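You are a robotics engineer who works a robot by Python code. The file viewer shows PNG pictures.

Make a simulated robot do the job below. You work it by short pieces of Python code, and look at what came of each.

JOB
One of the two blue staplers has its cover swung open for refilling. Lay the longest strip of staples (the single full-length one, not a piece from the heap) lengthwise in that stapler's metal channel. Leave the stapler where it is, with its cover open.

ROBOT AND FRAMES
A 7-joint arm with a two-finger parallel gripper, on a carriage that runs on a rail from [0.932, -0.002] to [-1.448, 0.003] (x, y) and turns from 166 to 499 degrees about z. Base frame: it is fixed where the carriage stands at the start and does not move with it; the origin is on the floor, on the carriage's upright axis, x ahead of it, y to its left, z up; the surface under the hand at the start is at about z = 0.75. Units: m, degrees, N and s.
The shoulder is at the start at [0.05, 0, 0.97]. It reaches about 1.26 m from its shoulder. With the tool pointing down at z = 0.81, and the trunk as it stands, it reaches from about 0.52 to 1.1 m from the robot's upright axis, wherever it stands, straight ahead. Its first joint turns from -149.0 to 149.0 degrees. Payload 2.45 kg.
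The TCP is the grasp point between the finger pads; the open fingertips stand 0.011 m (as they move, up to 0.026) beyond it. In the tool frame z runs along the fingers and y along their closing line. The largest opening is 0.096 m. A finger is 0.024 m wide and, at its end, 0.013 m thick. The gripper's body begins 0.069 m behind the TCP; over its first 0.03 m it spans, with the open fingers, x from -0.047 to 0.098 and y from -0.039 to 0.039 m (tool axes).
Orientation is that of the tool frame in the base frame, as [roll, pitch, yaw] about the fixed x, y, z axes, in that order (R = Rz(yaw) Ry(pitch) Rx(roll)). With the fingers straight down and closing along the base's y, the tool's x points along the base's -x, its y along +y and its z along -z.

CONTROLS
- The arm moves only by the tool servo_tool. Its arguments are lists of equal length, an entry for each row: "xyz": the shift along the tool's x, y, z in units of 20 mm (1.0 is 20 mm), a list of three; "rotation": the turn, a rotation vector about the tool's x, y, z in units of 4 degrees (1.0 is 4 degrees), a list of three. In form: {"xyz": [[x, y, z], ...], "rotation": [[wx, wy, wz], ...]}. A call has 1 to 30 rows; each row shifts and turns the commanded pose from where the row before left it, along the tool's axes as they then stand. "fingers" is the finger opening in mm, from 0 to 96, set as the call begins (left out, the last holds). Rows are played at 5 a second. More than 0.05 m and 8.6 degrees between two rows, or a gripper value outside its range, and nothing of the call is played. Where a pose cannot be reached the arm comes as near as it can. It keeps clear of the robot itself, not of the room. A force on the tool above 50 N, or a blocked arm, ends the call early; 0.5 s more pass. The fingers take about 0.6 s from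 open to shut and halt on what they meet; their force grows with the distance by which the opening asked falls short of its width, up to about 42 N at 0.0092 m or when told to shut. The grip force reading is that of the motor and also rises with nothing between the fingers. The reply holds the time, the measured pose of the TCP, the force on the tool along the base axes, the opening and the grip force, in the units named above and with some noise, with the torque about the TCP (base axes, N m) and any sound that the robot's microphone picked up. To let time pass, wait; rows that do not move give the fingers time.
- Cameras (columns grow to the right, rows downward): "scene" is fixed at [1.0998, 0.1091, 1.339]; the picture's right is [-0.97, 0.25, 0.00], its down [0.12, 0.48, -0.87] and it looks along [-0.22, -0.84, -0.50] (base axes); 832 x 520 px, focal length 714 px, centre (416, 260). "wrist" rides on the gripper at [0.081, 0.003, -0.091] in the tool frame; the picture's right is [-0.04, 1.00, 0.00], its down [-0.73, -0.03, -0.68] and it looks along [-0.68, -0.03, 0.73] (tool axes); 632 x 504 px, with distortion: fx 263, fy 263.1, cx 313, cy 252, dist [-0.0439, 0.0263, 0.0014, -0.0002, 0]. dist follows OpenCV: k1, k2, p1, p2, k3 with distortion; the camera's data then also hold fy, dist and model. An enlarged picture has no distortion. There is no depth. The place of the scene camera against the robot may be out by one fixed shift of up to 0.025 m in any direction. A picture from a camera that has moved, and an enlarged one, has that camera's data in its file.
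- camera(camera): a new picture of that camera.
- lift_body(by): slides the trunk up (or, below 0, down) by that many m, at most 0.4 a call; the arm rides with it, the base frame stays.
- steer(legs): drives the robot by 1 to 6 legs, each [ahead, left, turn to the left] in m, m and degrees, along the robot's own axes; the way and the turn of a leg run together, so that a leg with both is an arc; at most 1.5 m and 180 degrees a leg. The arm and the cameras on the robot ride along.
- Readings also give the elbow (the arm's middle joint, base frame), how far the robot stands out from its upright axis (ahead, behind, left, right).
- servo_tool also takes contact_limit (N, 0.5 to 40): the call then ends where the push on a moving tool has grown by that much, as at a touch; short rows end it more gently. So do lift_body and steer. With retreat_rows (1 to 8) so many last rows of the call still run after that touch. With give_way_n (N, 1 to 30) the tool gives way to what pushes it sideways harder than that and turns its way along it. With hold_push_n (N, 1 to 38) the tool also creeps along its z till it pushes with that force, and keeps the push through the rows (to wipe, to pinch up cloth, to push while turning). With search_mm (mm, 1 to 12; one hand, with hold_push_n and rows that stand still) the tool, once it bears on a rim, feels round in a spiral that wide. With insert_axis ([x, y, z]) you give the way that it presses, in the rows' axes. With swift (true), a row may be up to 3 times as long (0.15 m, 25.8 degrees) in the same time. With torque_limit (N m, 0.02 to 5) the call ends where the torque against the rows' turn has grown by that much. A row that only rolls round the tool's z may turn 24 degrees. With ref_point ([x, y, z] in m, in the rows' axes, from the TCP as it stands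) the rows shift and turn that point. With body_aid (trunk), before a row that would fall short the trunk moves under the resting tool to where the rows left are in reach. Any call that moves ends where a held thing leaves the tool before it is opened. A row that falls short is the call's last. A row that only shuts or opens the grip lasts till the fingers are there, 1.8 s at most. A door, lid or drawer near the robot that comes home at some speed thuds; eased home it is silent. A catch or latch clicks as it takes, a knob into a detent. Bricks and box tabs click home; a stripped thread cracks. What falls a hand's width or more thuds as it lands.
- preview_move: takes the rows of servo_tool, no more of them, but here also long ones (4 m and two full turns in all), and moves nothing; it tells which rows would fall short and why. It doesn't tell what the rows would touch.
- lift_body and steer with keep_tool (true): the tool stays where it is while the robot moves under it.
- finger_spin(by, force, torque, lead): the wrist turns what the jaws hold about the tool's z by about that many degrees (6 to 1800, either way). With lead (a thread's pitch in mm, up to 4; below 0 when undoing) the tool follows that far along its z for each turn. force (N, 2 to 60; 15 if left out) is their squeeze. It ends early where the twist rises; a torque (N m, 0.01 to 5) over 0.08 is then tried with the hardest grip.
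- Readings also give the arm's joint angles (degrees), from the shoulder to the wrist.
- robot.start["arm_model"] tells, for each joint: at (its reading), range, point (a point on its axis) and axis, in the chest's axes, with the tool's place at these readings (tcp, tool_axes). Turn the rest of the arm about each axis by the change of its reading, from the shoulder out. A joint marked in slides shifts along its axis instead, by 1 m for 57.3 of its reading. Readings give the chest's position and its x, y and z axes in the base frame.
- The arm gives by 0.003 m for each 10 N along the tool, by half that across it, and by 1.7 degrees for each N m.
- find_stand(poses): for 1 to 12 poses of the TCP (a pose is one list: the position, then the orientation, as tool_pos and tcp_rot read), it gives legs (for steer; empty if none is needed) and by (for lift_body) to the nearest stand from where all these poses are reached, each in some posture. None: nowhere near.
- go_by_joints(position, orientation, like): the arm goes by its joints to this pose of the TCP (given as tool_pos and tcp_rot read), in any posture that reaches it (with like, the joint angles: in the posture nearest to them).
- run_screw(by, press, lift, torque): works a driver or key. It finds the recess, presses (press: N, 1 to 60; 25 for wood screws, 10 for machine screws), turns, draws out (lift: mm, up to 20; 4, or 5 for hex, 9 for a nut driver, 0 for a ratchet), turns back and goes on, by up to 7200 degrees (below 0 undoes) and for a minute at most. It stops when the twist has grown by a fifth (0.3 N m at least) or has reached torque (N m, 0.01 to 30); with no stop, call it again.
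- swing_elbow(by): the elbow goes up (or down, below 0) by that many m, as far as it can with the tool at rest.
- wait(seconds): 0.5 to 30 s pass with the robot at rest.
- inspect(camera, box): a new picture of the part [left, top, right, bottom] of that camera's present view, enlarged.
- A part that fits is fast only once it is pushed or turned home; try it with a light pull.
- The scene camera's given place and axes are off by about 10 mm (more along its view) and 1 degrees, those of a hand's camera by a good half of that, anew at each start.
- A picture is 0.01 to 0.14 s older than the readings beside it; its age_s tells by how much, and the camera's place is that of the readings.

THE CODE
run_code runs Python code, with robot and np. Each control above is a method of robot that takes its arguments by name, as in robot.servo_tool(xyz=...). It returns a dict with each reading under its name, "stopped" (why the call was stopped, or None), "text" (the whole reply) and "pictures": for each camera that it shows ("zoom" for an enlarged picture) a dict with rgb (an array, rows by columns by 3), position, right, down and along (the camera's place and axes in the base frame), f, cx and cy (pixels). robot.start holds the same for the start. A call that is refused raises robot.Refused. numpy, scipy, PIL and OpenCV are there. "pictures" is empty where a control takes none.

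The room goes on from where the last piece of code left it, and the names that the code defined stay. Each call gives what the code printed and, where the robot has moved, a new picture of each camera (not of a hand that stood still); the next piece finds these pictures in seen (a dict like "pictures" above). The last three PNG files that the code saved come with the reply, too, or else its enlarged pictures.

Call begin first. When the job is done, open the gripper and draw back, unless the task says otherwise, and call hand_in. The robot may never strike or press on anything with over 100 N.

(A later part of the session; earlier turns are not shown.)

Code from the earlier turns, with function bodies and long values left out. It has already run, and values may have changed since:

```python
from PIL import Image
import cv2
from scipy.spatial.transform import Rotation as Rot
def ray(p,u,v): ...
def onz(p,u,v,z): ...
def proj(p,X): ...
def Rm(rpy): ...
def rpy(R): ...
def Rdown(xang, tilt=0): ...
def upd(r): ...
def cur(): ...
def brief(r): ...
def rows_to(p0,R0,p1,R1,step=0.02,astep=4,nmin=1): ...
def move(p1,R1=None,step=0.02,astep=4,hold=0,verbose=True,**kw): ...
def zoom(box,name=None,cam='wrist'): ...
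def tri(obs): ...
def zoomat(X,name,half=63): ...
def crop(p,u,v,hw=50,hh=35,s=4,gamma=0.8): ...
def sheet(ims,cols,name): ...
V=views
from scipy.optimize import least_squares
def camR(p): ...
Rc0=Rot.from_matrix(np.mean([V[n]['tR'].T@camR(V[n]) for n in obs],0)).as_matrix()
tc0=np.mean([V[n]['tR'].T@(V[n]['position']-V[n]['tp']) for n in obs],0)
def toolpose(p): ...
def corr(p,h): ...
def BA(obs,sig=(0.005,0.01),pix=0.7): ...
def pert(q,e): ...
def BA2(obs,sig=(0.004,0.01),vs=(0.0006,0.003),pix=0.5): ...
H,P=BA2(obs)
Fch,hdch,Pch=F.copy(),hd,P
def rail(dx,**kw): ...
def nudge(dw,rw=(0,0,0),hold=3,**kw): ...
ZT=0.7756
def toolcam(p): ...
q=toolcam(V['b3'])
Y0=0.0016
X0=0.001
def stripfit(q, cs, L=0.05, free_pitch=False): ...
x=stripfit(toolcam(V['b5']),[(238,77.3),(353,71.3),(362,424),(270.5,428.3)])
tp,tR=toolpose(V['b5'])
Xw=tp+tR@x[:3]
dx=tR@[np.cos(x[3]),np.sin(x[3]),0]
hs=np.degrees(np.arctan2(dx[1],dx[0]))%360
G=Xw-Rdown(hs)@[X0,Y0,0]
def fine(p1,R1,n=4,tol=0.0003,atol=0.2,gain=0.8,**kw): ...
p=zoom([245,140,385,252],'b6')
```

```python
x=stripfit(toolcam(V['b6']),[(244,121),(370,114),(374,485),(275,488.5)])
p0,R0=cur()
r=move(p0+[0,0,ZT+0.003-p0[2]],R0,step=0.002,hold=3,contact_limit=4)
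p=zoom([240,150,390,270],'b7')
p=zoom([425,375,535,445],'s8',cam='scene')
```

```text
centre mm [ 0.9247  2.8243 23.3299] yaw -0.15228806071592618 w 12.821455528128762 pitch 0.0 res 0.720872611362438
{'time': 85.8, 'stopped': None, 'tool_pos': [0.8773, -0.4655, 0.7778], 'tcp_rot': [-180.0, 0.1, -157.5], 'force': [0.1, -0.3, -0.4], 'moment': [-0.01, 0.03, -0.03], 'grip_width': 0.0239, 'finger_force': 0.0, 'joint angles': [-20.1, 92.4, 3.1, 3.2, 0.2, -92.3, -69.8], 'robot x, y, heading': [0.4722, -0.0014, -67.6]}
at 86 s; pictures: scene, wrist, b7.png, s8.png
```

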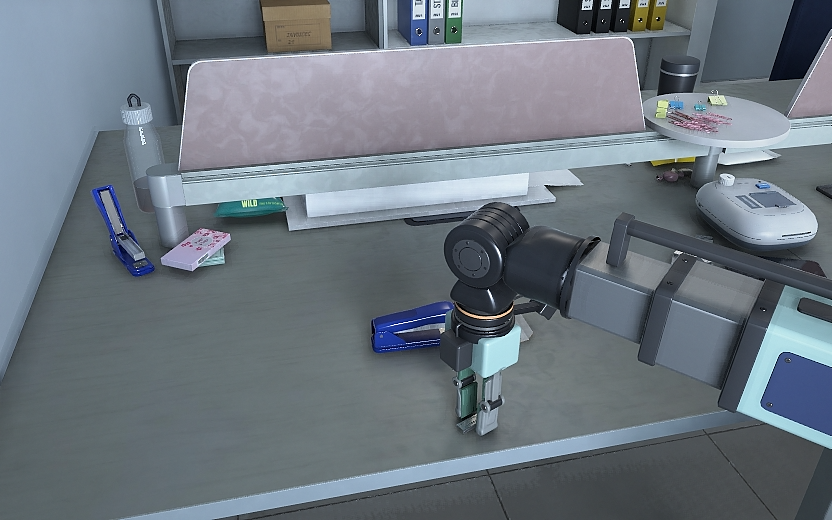

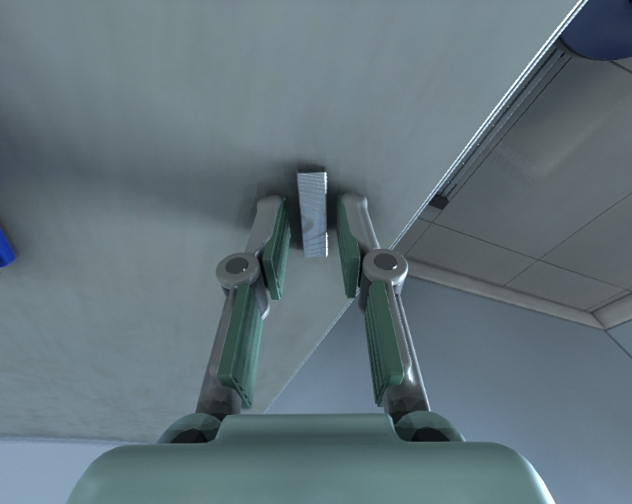

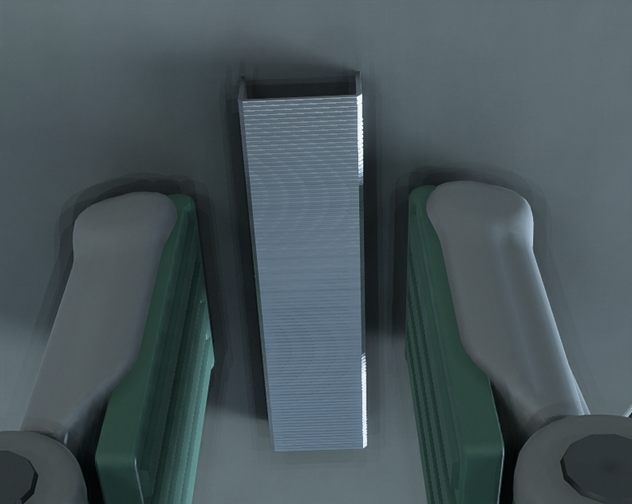

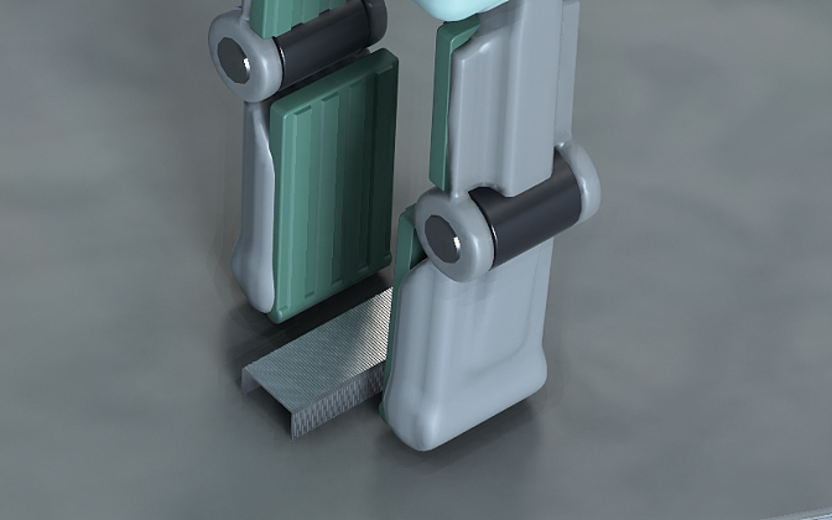

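```python
x=stripfit(toolcam(V['b7']),[(238,101),(363,94.5),(367,447),(271,451.5)])
r=nudge([0,0,0],hold=3,fingers=16)
r=nudge([0,0,0],hold=6,fingers=10.3)
p=zoom([240,150,390,270],'b8')
p=zoom([425,375,535,445],'s9',cam='scene')
```

```text
centre mm [ 1.0337  2.0944 15.8902] yaw -0.14290870551939458 w 12.906630686909498 pitch 0.0 res 0.6694077963721838
[0.8773, -0.4655, 0.7778] [-180.0, 0.1, -157.5] [-0.18, 0.04, 0.16] 0.0158 0.0 None
[0.8773, -0.4655, 0.7778] [-180.0, 0.1, -157.5] [-0.04, -0.05, 0.05] 0.0127 10.0 None
at 89 s; pictures: scene, wrist, b8.png, s9.png
```

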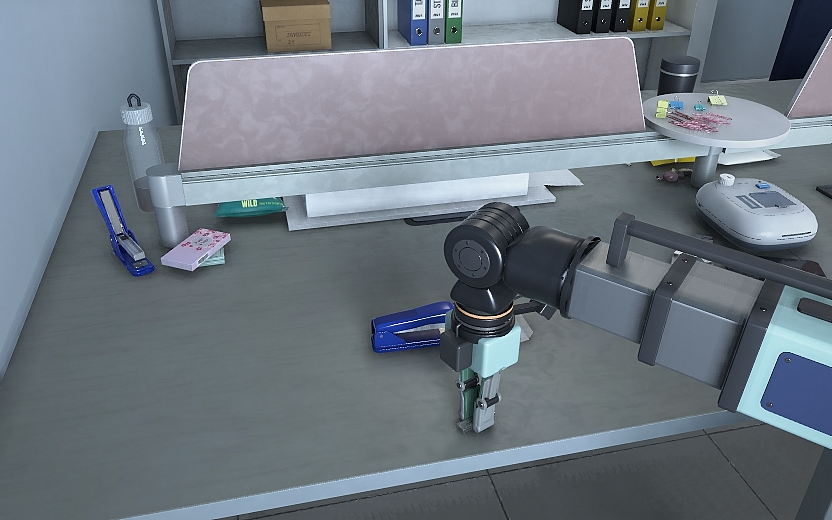

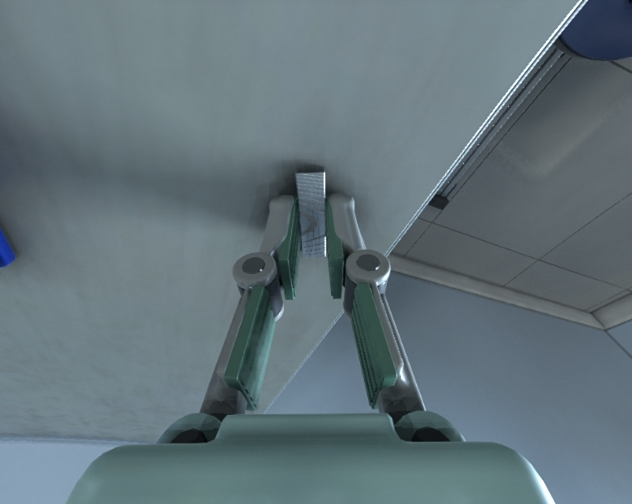

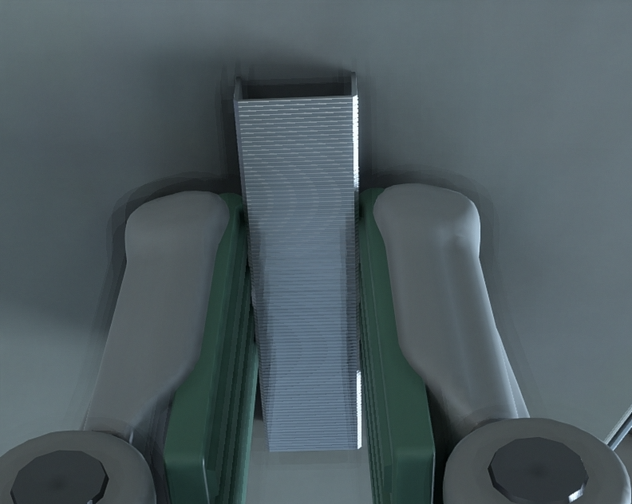

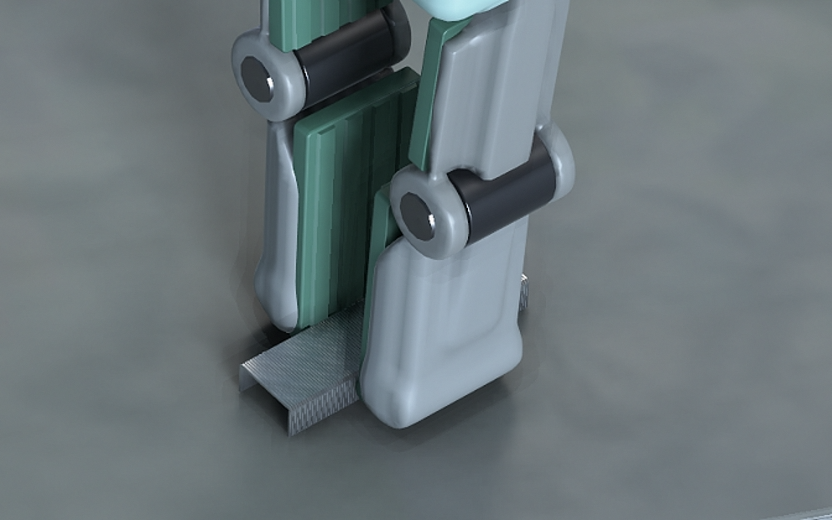

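```python
p0,R0=cur()
r=move(p0+[0,0,0.025],R0,step=0.003,hold=3)
p=zoom([240,150,390,270],'b9')
p=zoom([425,360,535,430],'s10',cam='scene')
```

```text
{'time': 91.3, 'stopped': None, 'tool_pos': [0.8772, -0.4672, 0.8025], 'tcp_rot': [-180.0, 0.1, -157.5], 'force': [0.1, -0.5, 0.2], 'moment': [0.01, -0.01, 0.01], 'grip_width': 0.0127, 'finger_force': 9.6, 'joint angles': [-20.1, 94.9, 3.2, 3.3, 0.2, -94.8, -69.8], 'robot x, y, heading': [0.4722, -0.0014, -67.6]}
at 91 s; pictures: scene, wrist, b9.png, s10.png
```

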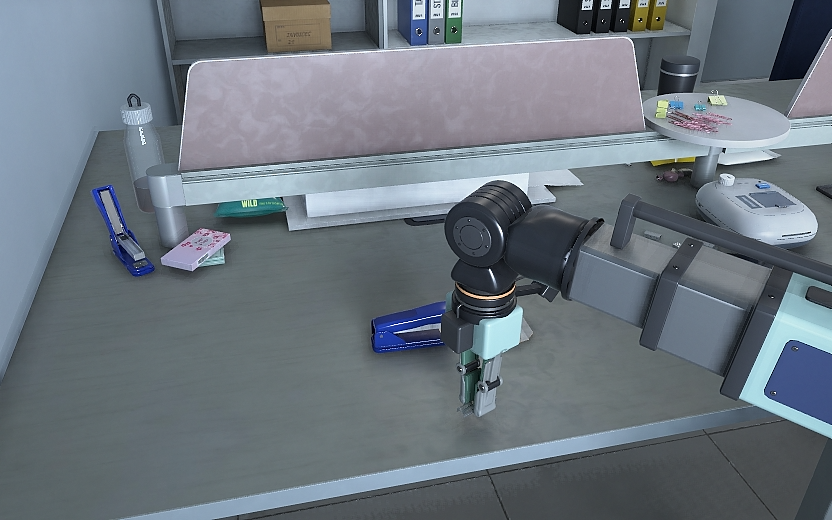

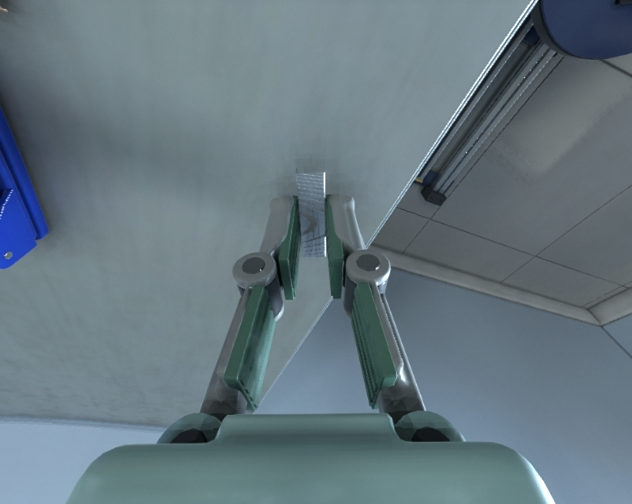

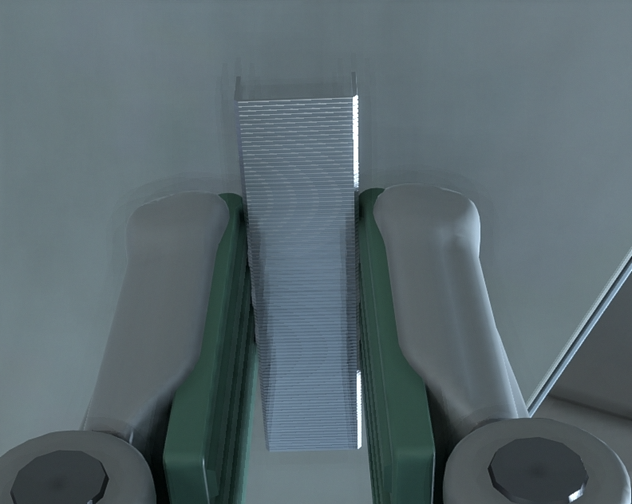

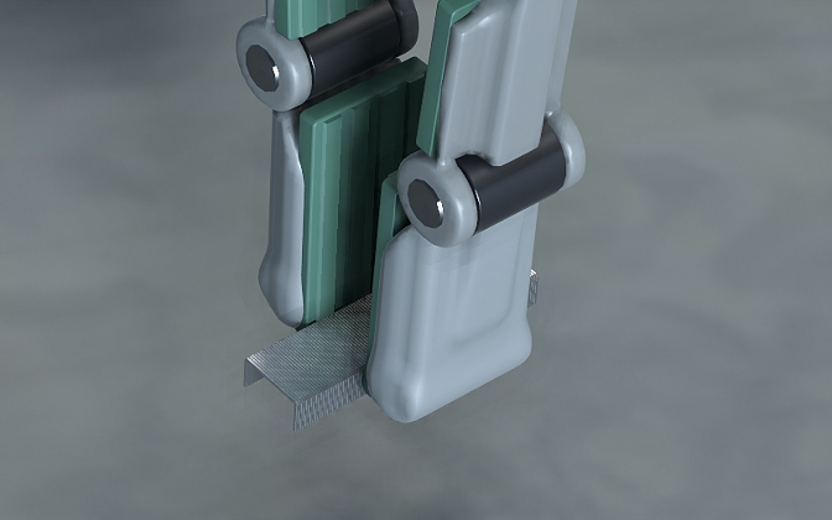

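```python
sheet([crop(V['b8'],297,95,80,40),crop(V['b8'],315,440,80,40),crop(V['b9'],297,95,80,40),crop(V['b9'],315,440,80,40)],2,'c1.png')
r=move([0.86,-0.49,0.92],Rdown(195),step=0.012,verbose=False)
r=move([0.80,-0.57,0.93],Rdown(140),step=0.012,astep=3)
r=rail(0.452)
r=move([1.27,-0.85,0.89],Rdown(hdch),step=0.015,astep=3,hold=2)
p=zoom([240,150,390,270],'b10')
```

```text
{'time': 98.4, 'stopped': None, 'tool_pos': [0.8003, -0.5692, 0.9301], 'tcp_rot': [-179.8, 0.1, 139.6], 'force': [0.2, 0.4, -0.6], 'moment': [0.01, -0.01, -0.01], 'grip_width': 0.0127, 'finger_force': 10.3, 'joint angles': [-8.2, 106.3, 4.9, 5.0, -0.2, -106.2, -18.9], 'robot x, y, heading': [0.4722, -0.0014, -67.6]}
{'time': 101.2, 'stopped': None, 'tool_pos': [1.2461, -0.5711, 0.9291], 'tcp_rot': [-179.8, 0.1, 139.6], 'force': [-0.6, 0.6, -1.0], 'moment': [-0.01, 0.02, -0.03], 'grip_width': 0.0127, 'finger_force': 9.6, 'joint angles': [-8.2, 106.2, 4.9, 5.0, -0.3, -106.2, -18.9], 'robot x, y, heading': [0.9197, 0.0009, -67.5]}
[0.9174, -0.0026, 0.9695]
{'time': 105.8, 'stopped': None, 'tool_pos': [1.2728, -0.8515, 0.8909], 'tcp_rot': [-179.9, 0.1, 114.8], 'force': [0.5, 0.0, -0.3], 'moment': [-0.01, -0.02, -0.03], 'grip_width': 0.0127, 'finger_force': 10.0, 'joint angles': [-0.1, 99.0, 12.0, 12.1, -0.1, -99.0, -2.1], 'robot x, y, heading': [0.9202, 0.001, -67.5]}
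at 106 s; pictures: scene, wrist, c1.png, b10.png
```

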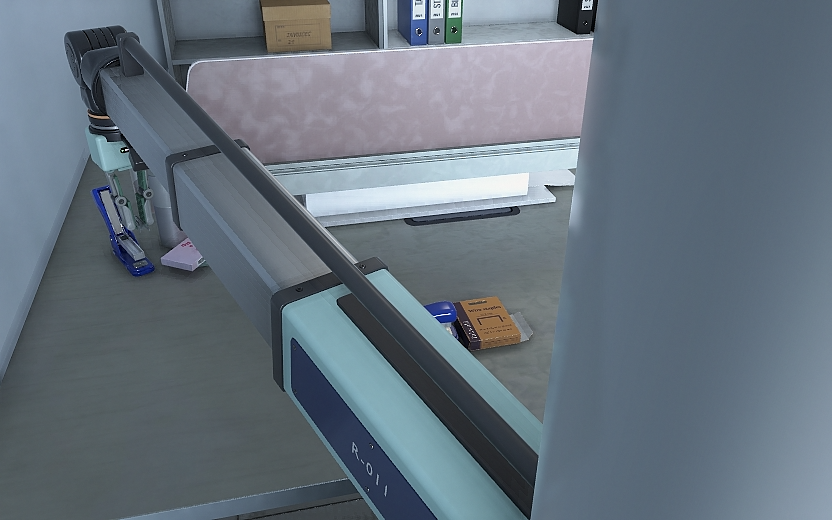

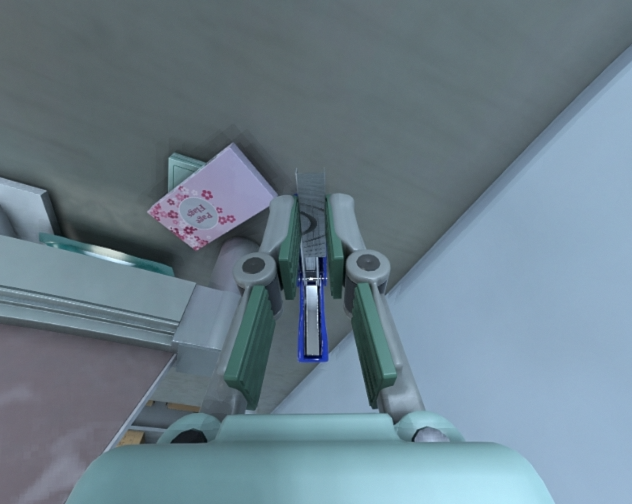

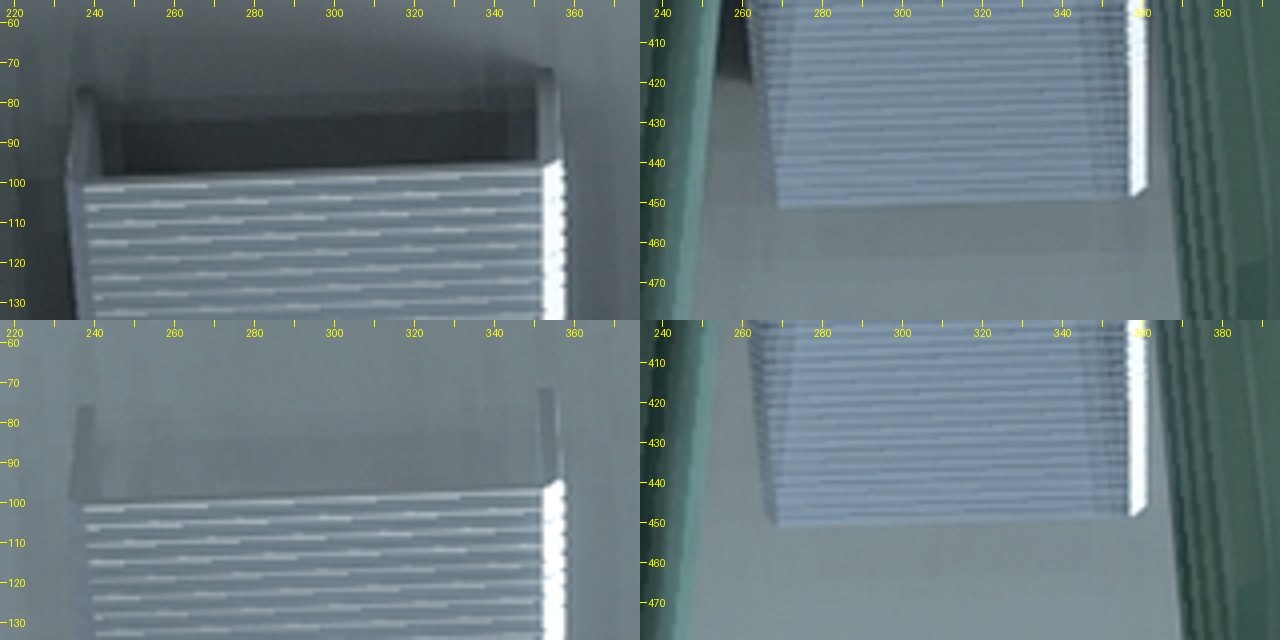

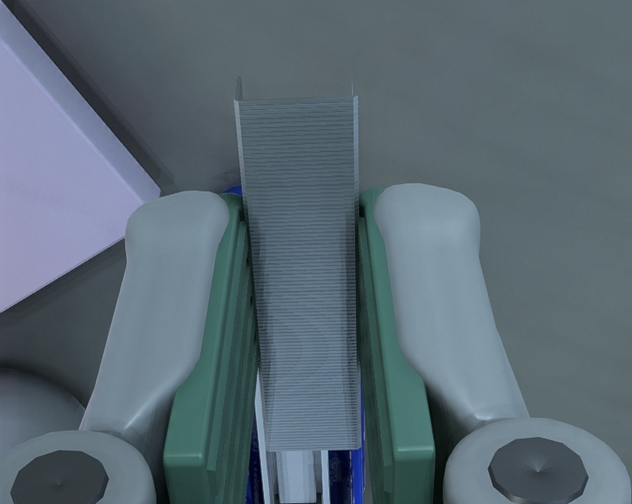

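```python
xs=stripfit(toolcam(V['b9']),[(233.5,100.5),(357.5,95.7),(361,447.5),(265.3,451)])
stripfit(toolcam(V['b9']),[(233.5,100.5),(357.5,95.7),(361,447.5),(265.3,451)],free_pitch=True)
q=toolcam(V['b9'])
for hgt in (0.0055,0.006,0.0065):
    print(hgt,onz(q,235.7,76,xs[2]+hgt)*1000,onz(q,355.3,71.7,xs[2]+hgt)*1000)
RC=Rdown(hdch)
Tc=Fch-RC[:,0]*0.031
G=Tc-RC@[xs[0],xs[1],0]; G[2]=0.828; print(G)
r=move(G+[0,0,0.02],RC,step=0.01,verbose=False)
r=move(G,RC,step=0.004,hold=3)
p=zoom([262,120,368,204],'d1f'); p=zoom([262,220,368,304],'d1r')
p=zoom([80,190,190,280],'s11',cam='scene')
```

```text
centre mm [ 0.966   1.4389 15.9978] yaw 0.1875473497308269 w 12.83626101484375 pitch 0.0 res 0.3797367313515565
centre mm [ 0.7714  1.4285 16.3048] yaw 0.18050366393423234 w 12.876345587167574 pitch -0.23346131726378538 res 0.3718737563634136
0.0055 [26.1278 -4.9209 21.4978] [26.0551  7.8875 21.4978]
0.006 [25.9017 -4.9655 21.9978] [25.8287  7.9001 21.9978]
0.0065 [25.6757 -5.01   22.4978] [25.6023  7.9126 22.4978]
[ 1.3046 -0.9413  0.828 ]
{'time': 110.2, 'stopped': None, 'tool_pos': [1.3058, -0.943, 0.8294], 'tcp_rot': [179.9, -0.3, 114.5], 'force': [-0.3, 0.9, 1.2], 'moment': [0.0, -0.04, -0.01], 'grip_width': 0.0127, 'finger_force': 10.0, 'joint angles': [0.2, 94.5, 14.6, 14.7, 0.1, -94.8, -2.1], 'robot x, y, heading': [0.9202, 0.001, -67.5]}
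at 110 s; pictures: scene, wrist, d1f.png, d1r.png, s11.png
```

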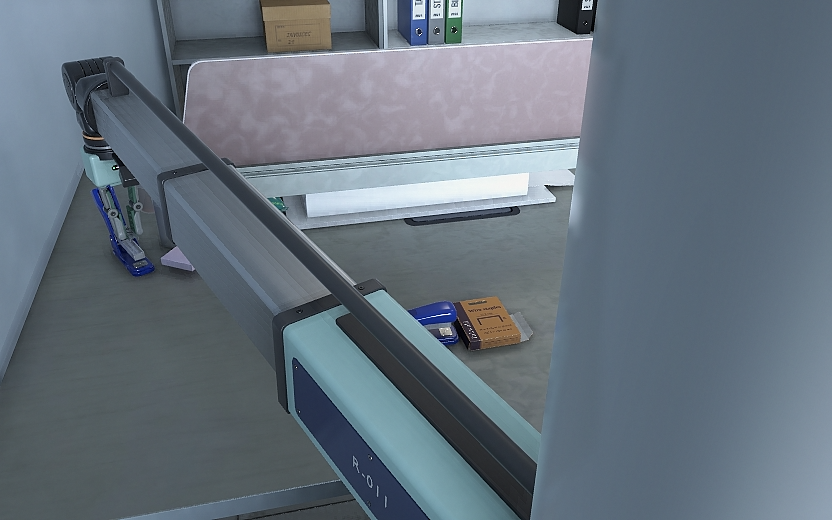

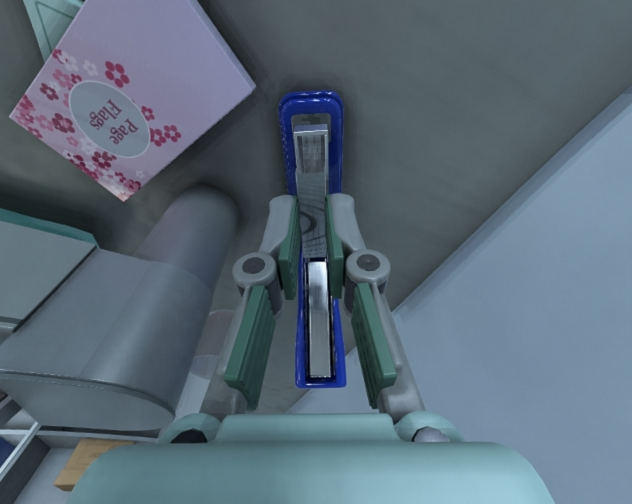

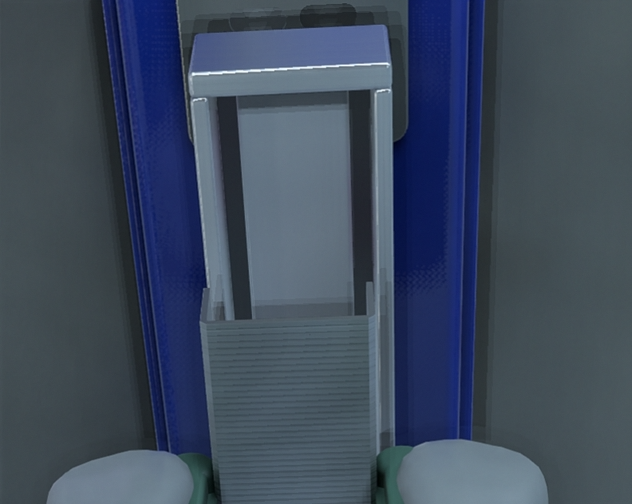

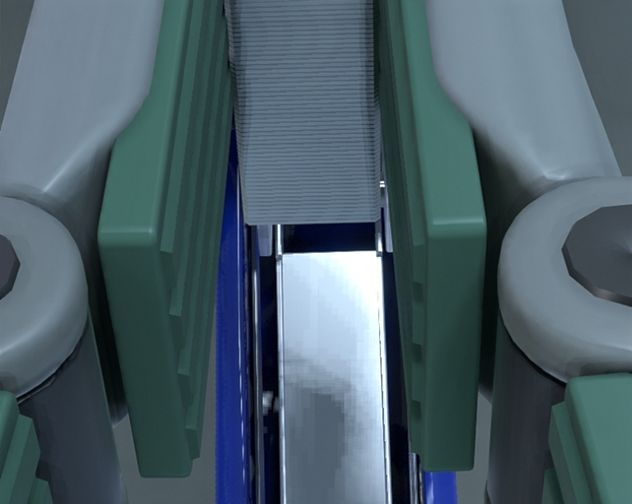

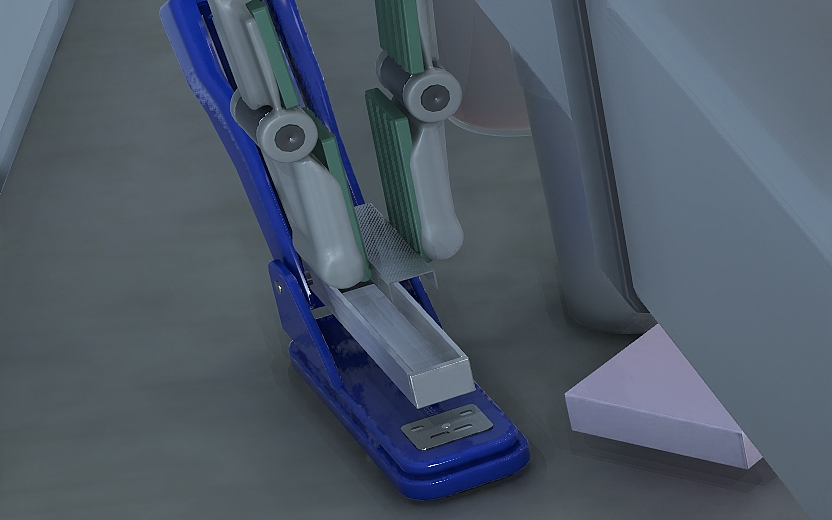

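```python
M=dict(FLt=(1.9,-7.97,0),FRt=(1.9,7.97,0),FLi=(0,-6.77,0),FRi=(0,6.77,0),RL=(-84.55,-7.3,-0.43),RR=(-84.55,7.3,-0.43),FLb=(1.95,-8.02,10.05),FRb=(1.95,8.02,10.05),knob=(-72.07,0,0),push=(-64.14,0,2.6))
M={k:np.array(v)/1000 for k,v in M.items()}
LEG=0.006
def report(t,Rch):
    # strip leg-bottom centre line ends in the channel frame
    out=[]
    for s in (1,-1):
        e=np.array([xs[0]+s*0.025*np.cos(xs[3]),xs[1]+s*0.025*np.sin(xs[3]),xs[2]+LEG])
        out.append(Rch.T@(e-t)*1000)
    print('front end (x,y,z down) mm',out[0].round(2),' rear end',out[1].round(2),' yaw of strip vs channel',round(np.degrees((out[0][1]-out[1][1])/50),2))
    return out
def chanfit(items):
    tp,tR=toolpose(items[0][0]); R0=tR.T@Rdown(hdch); t0=tR.T@(Fch-tp)
    def res(x):
        R=R0@Rot.from_rotvec(x[3:]).as_matrix(); t=t0+x[:3]
        o=[(proj(toolcam(p),t+R@M[k])[0]-np.array(uv)) for p,d in items for k,uv in d.items()]
        return np.r_[np.concatenate(o),x[3]/0.003,x[4]/0.003,x[5]/0.01]
    s=least_squares(res,np.zeros(6),x_scale=1e-3); x=s.x
    print('dev from readings mm',(x[:3]*1000).round(2),'deg',np.degrees(x[3:]).round(2),'res',s.fun[:-3].round(1))
    return report(t0+x[:3],R0@Rot.from_rotvec(x[3:]).as_matrix())
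o=chanfit([(V['d1f'],dict(FLt=(189,73),FRt=(391,64),FLi=(207.5,97.5),FRi=(375,90))),(V['d1r'],dict(RL=(265,255)))])
sheet([crop(V['d1f'],215,85,50,40),crop(V['d1f'],370,80,50,40),crop(V['d1r'],275,240,50,40),crop(V['d1r'],375,240,50,40)],4,'c1.png')
```

```text
dev from readings mm [0.22 0.86 0.94] deg [-0.02  0.07  0.04] res [ 1.1  0.4 -0.9 -0.1 -0.4 -0.1  0.3 -0.4 -0.1  0.3]
front end (x,y,z down) mm [ -8.27  -0.57 -16.97]  rear end [-58.27  -0.81 -16.85]  yaw of strip vs channel 0.28
at 110 s; pictures: c1.png
```

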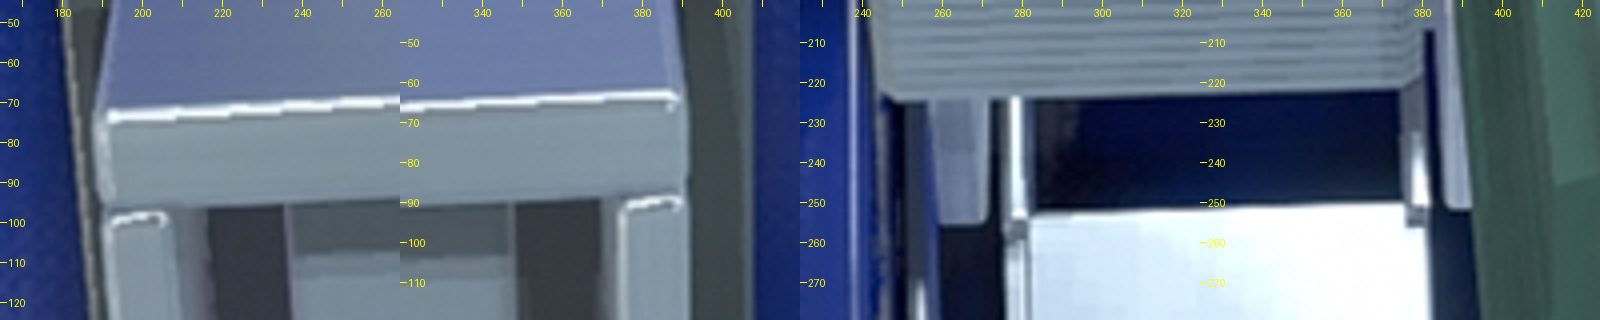

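```python
def shift(dx=0,dy=0,dz=0,rz=0,n=1,hold=3,**kw):
    # mm in channel frame (x front, y right, z down), deg about z
    p0,R0=cur(); d=R0.T@RC@np.array([dx,dy,dz])/1000/n/0.02
    r=upd(robot.servo_tool(xyz=[d.tolist()]*n+[[0,0,0]]*hold,rotation=[[0,0,rz/n/4]]*n+[[0,0,0]]*hold,**kw))
    p1,R1=cur()
    print('moved',(RC.T@(p1-p0)*1000).round(1),r['tool_pos'],r['tcp_rot'],r.get('mean force'),r['joint angles'],r['grip_width'],r['stopped'])
    return r
cnt=[1]
def look():
    cnt[0]+=1; k=cnt[0]
    f=zoom([262,130,368,214]); g=zoom([262,225,368,309]); V[f'd{k}f']=f; V[f'd{k}r']=g
    sheet([Image.fromarray(f['rgb']),Image.fromarray(g['rgb'])],2,'look.png')
    return f,g
r=shift(1.0,0.7,13,n=7,contact_limit=3)
f,g=look()
```

```text
moved [ 0.9  0.1 14.9] [1.3055, -0.9422, 0.8145] [179.9, -0.3, 114.5] [0.17, 0.14, 0.1] [0.2, 93.6, 14.6, 14.7, 0.1, -93.9, -2.1] 0.0127 None
at 112 s; pictures: scene, wrist, look.png
```

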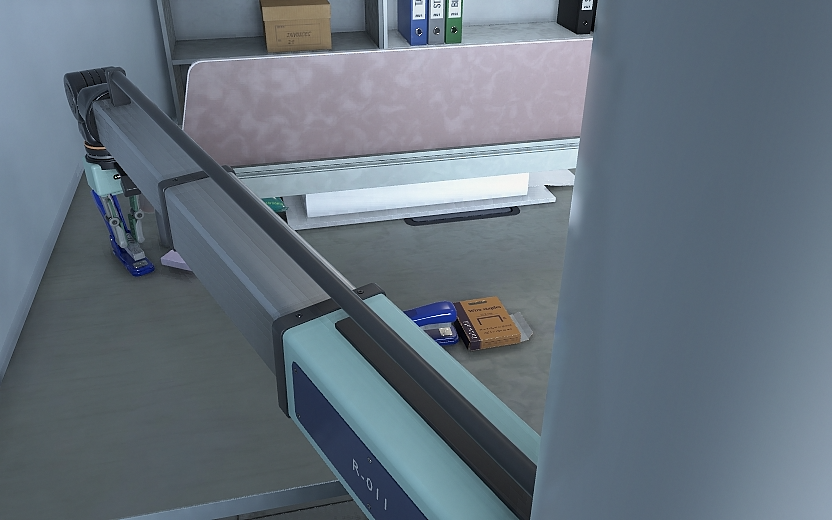

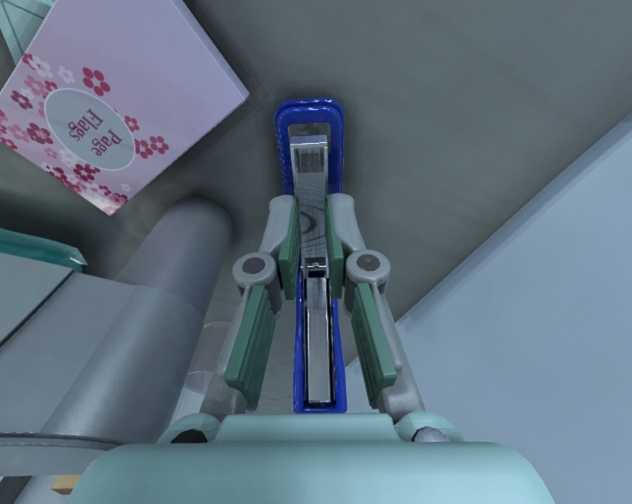

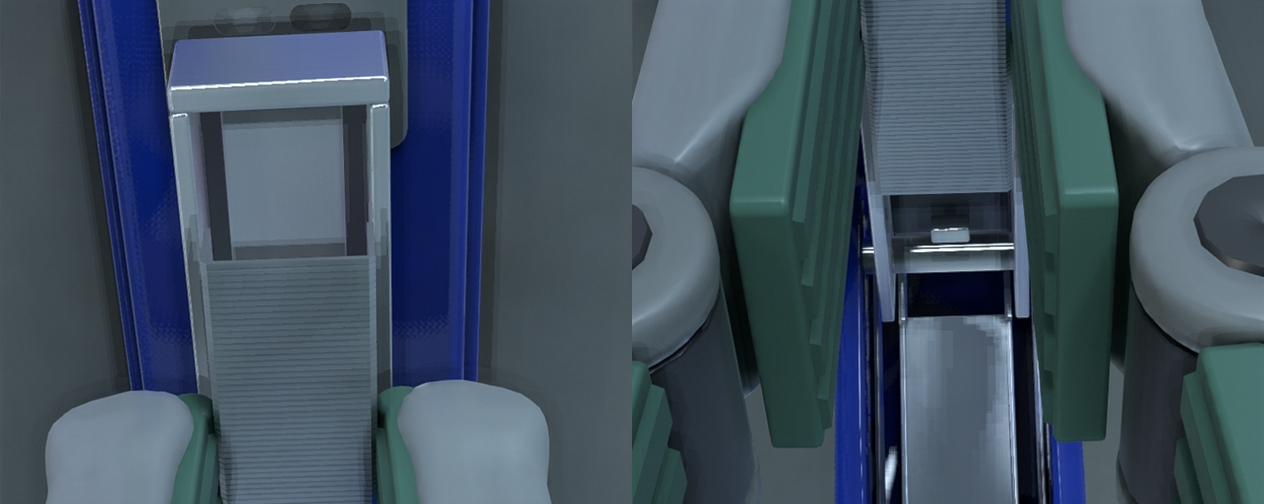

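```python
def detail(f,g,fy=100,ry=300):
    sheet([crop(f,195,fy,45,40),crop(f,370,fy-8,45,40),crop(f,205,245,45,40),crop(f,370,240,45,40),
           crop(g,262,ry,45,40),crop(g,385,ry,45,40),crop(g,318,235,45,40),crop(g,385,200,45,40)],4,'c1.png')
detail(f,g)
```

```text
at 112 s; pictures: c1.png
```

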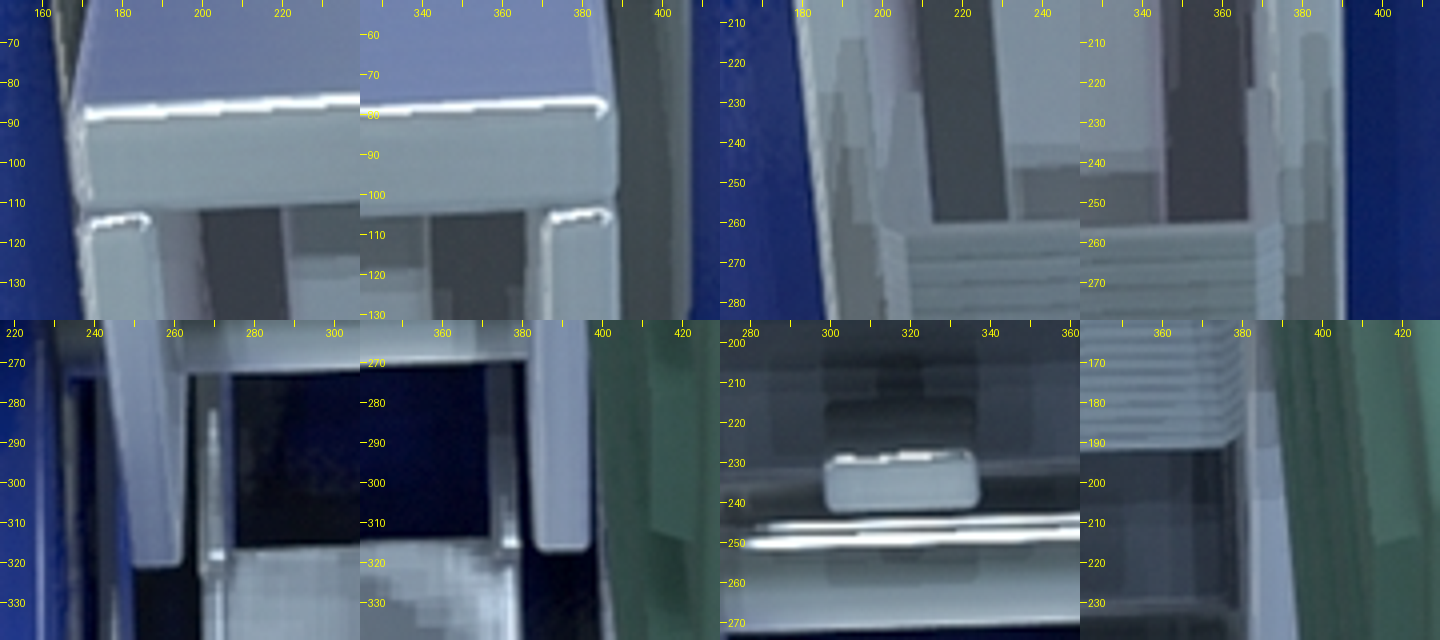

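```python
o=chanfit([(f,dict(FLt=(167.5,88),FRt=(388,77),FLi=(187.5,112),FRi=(369.5,103.7))),(g,dict(RL=(255.7,321),RR=(390,317),knob=(318,235)))])
print('strip predicted in f/g')
Rs=Rot.from_euler('z',xs[3]).as_matrix(); w_=xs[4]/2
cs=np.array([[.025,-w_,0],[.025,w_,0],[-.025,w_,0],[-.025,-w_,0],[.025,-w_,LEG],[.025,w_,LEG]])@Rs.T+xs[:3]
print(proj(toolcam(f),cs[[0,1,4,5]]),proj(toolcam(g),cs[[2,3]]))
```

```text
dev from readings mm [ 1.01  0.84 -1.47] deg [-0.    0.06 -0.1 ] res [ 0.8 -0.8 -1.4 -0.2 -0.3  0.6  1.   0.2  0.3  0.1 -0.4 -0.2  0.1  0.3]
front end (x,y,z down) mm [-7.69  0.25 -2.65]  rear end [-57.69  -0.05  -2.54]  yaw of strip vs channel 0.35
strip predicted in f/g
[[198.9774 262.5812]
 [374.7944 255.9622]
 [202.9836 226.8394]
 [372.1745 220.362 ]] [[380.3731 189.2639]
 [243.779  193.1895]]
at 112 s; pictures: none, as the robot has not moved
```

```python
ref=[(f,dict(FLt=(167.5,88),FRt=(388,77),FLi=(187.5,112),FRi=(369.5,103.7))),(g,dict(RL=(255.7,321),RR=(390,317),knob=(318,235)))]
def gray(p): return cv2.GaussianBlur(p['rgb'].astype(np.float32),(0,0),0.8)
def track(p0,uv,p1,hw=14,sw=55):
    u,v=uv; T=cv2.getRectSubPix(gray(p0),(2*hw+1,2*hw+1),(u,v))
    I=cv2.getRectSubPix(gray(p1),(2*(hw+sw)+1,2*(hw+sw)+1),(u,v))
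    c=cv2.matchTemplate(I,T,cv2.TM_CCOEFF_NORMED); j,i=np.unravel_index(c.argmax(),c.shape)
    if min(i,j)<1 or max(i,j)>=2*sw: return None,0
    sp=lambda a,b,c_:0.5*(a-c_)/(a-2*b+c_)
    return (u+i-sw+sp(*c[j,i-1:i+2]),v+j-sw+sp(*c[j-1:j+2,i])),c[j,i]
def measure():
    f,g=look(); items=[]
    for (p0,d),p1 in zip(ref,(f,g)):
        e={}
        for k,uv in d.items():
            t,s=track(p0,uv,p1,hw=22 if k=='knob' else 14)
            if s>0.8: e[k]=t
            else: print('lost',k,round(float(s),2))
        items.append((p1,e))
    return chanfit(items),f,g
r=shift(0,0,0,rz=-0.35)
o,f,g=measure()
```

```text
moved [ 0.  -0.1  0. ] [1.3054, -0.9422, 0.8145] [179.9, -0.3, 114.5] [0.18, 0.05, -0.27] [0.2, 93.6, 14.6, 14.7, 0.1, -93.9, -2.1] 0.0127 None
dev from readings mm [ 1.11  0.85 -1.44] deg [ 0.01  0.06 -0.11] res [ 0.9 -0.8 -1.4 -0.2 -0.5  0.6  1.   0.3  0.5  0.  -0.3 -0.  -0.1  0.3]
front end (x,y,z down) mm [-7.66  0.2  -2.68]  rear end [-57.66  -0.11  -2.56]  yaw of strip vs channel 0.35
at 113 s; pictures: scene, wrist, look.png
```

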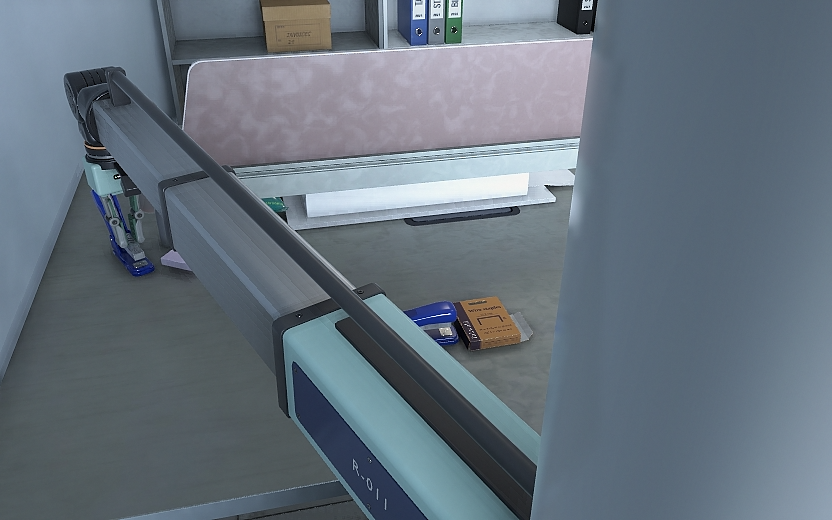

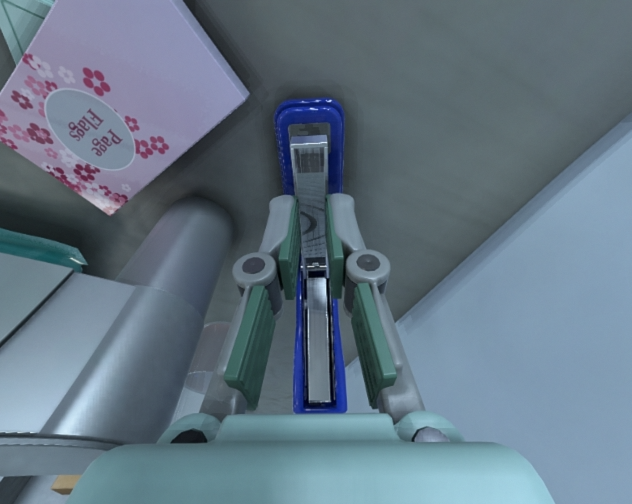

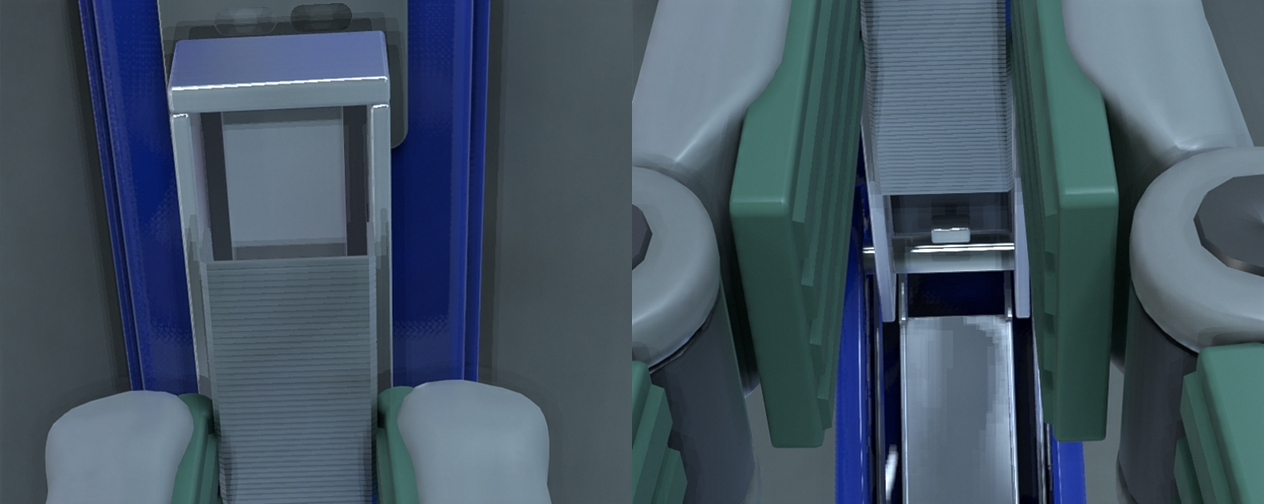

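```python
r=shift(0,0,1.5,n=3,contact_limit=2.5)
o,f,g=measure()
```

```text
moved [-0.4  0.4  0.9] [1.3059, -0.9424, 0.8136] [179.9, -0.3, 114.5] [-0.34, -0.01, -0.15] [0.2, 93.6, 14.5, 14.7, 0.1, -93.9, -2.2] 0.0127 None
dev from readings mm [0.1  1.61 0.29] deg [ 0.01  0.09 -0.02] res [ 1.2 -0.9 -1.7 -0.1 -0.5  0.6  1.   0.1  0.4 -0.1 -0.3 -0.1 -0.1  0.5]
front end (x,y,z down) mm [-7.04 -0.61 -1.62]  rear end [-57.04  -0.92  -1.52]  yaw of strip vs channel 0.36
at 115 s; pictures: scene, wrist, look.png
```

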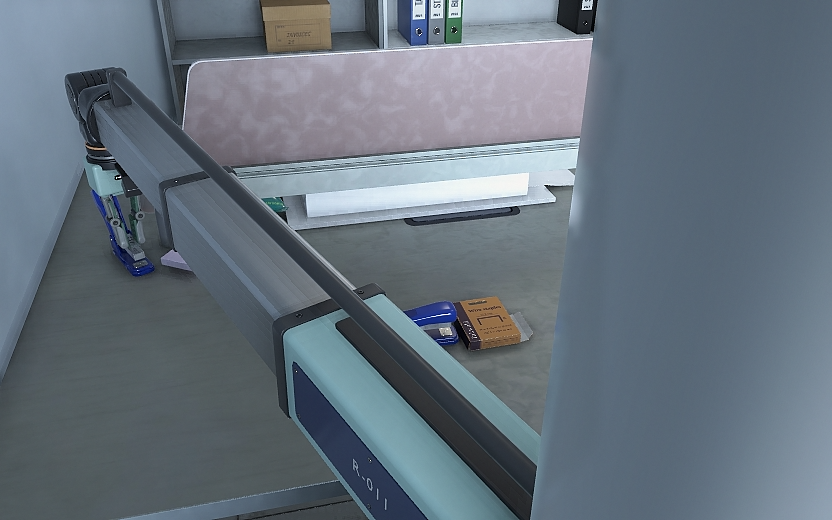

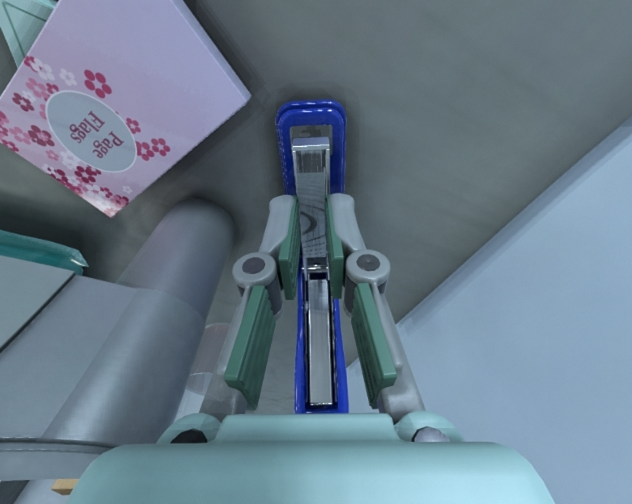

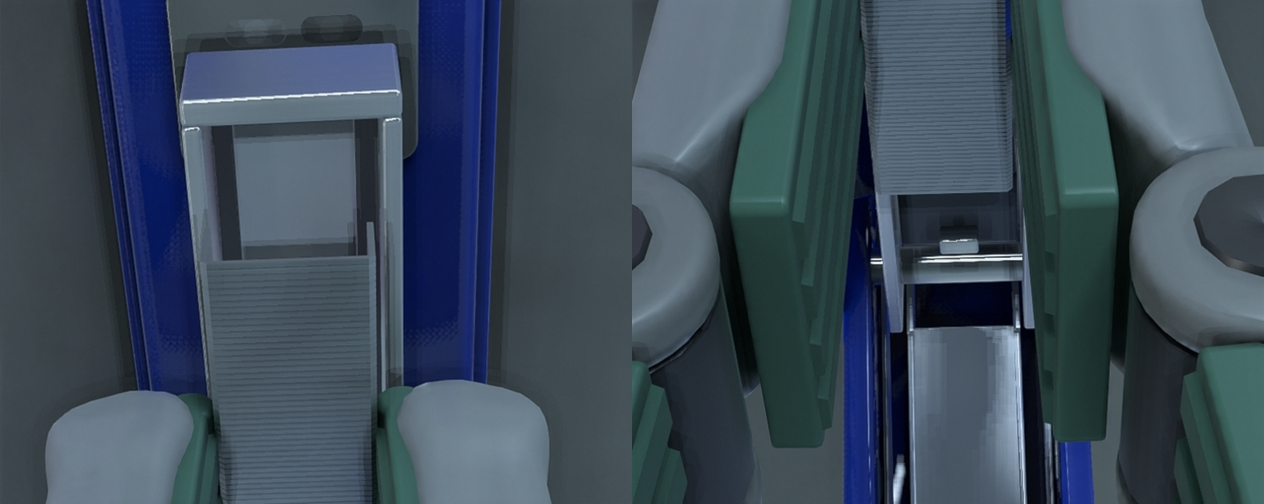

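```python
for i in range(5):
    e=(o[0][1]+o[1][1])/2
    if abs(e)<0.15: break
    r=shift(0,-np.clip(e,-0.4,0.4),0,rz=-0.1 if i<2 else 0)
    o,f,g=measure()
```

```text
moved [ 1.8  0.1 -2.2] [1.3052, -0.9407, 0.8158] [179.8, -0.2, 114.9] [-0.21, 0.07, 0.26] [0.2, 93.6, 14.6, 14.7, 0.1, -93.9, -2.7] 0.0127 None
dev from readings mm [0.07 0.7  0.25] deg [ 0.01  0.09 -0.02] res [ 1.3 -1.  -1.5 -0.1 -0.6  0.6  0.8  0.2  0.6 -0.1 -0.4  0.1 -0.2  0.4]
front end (x,y,z down) mm [-7.01 -0.85 -2.73]  rear end [-57.01  -0.73  -2.59]  yaw of strip vs channel -0.14
moved [-0.4  1.1  1.9] [1.3064, -0.9406, 0.8139] [179.8, -0.2, 114.9] [0.33, 0.15, 0.12] [0.1, 93.6, 14.5, 14.7, 0.1, -93.9, -2.6] 0.0127 None
dev from readings mm [ 0.27 -0.38 -0.66] deg [0.01 0.08 0.01] res [ 0.8 -0.9 -1.6 -0.1 -0.1  0.6  1.   0.2  0.3  0.  -0.5 -0.1  0.3  0.4]
front end (x,y,z down) mm [-6.86  0.57 -2.73]  rear end [-56.86   0.71  -2.58]  yaw of strip vs channel -0.16
moved [-2.8 -2.1 -1.1] [1.3056, -0.944, 0.815] [179.8, -0.2, 114.9] [-0.45, -0.12, 0.25] [0.2, 93.6, 14.6, 14.7, 0.1, -93.9, -2.6] 0.0127 None
dev from readings mm [ 0.06  0.78 -0.55] deg [ 0.    0.08 -0.03] res [ 1.4 -1.  -1.5 -0.2 -0.8  0.8  0.9  0.2  0.6 -0.  -0.2 -0.1 -0.4  0.4]
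front end (x,y,z down) mm [-7.67 -0.14 -2.6 ]  rear end [-57.67  -0.02  -2.51]  yaw of strip vs channel -0.14
at 117 s; pictures: scene, wrist, look.png
```

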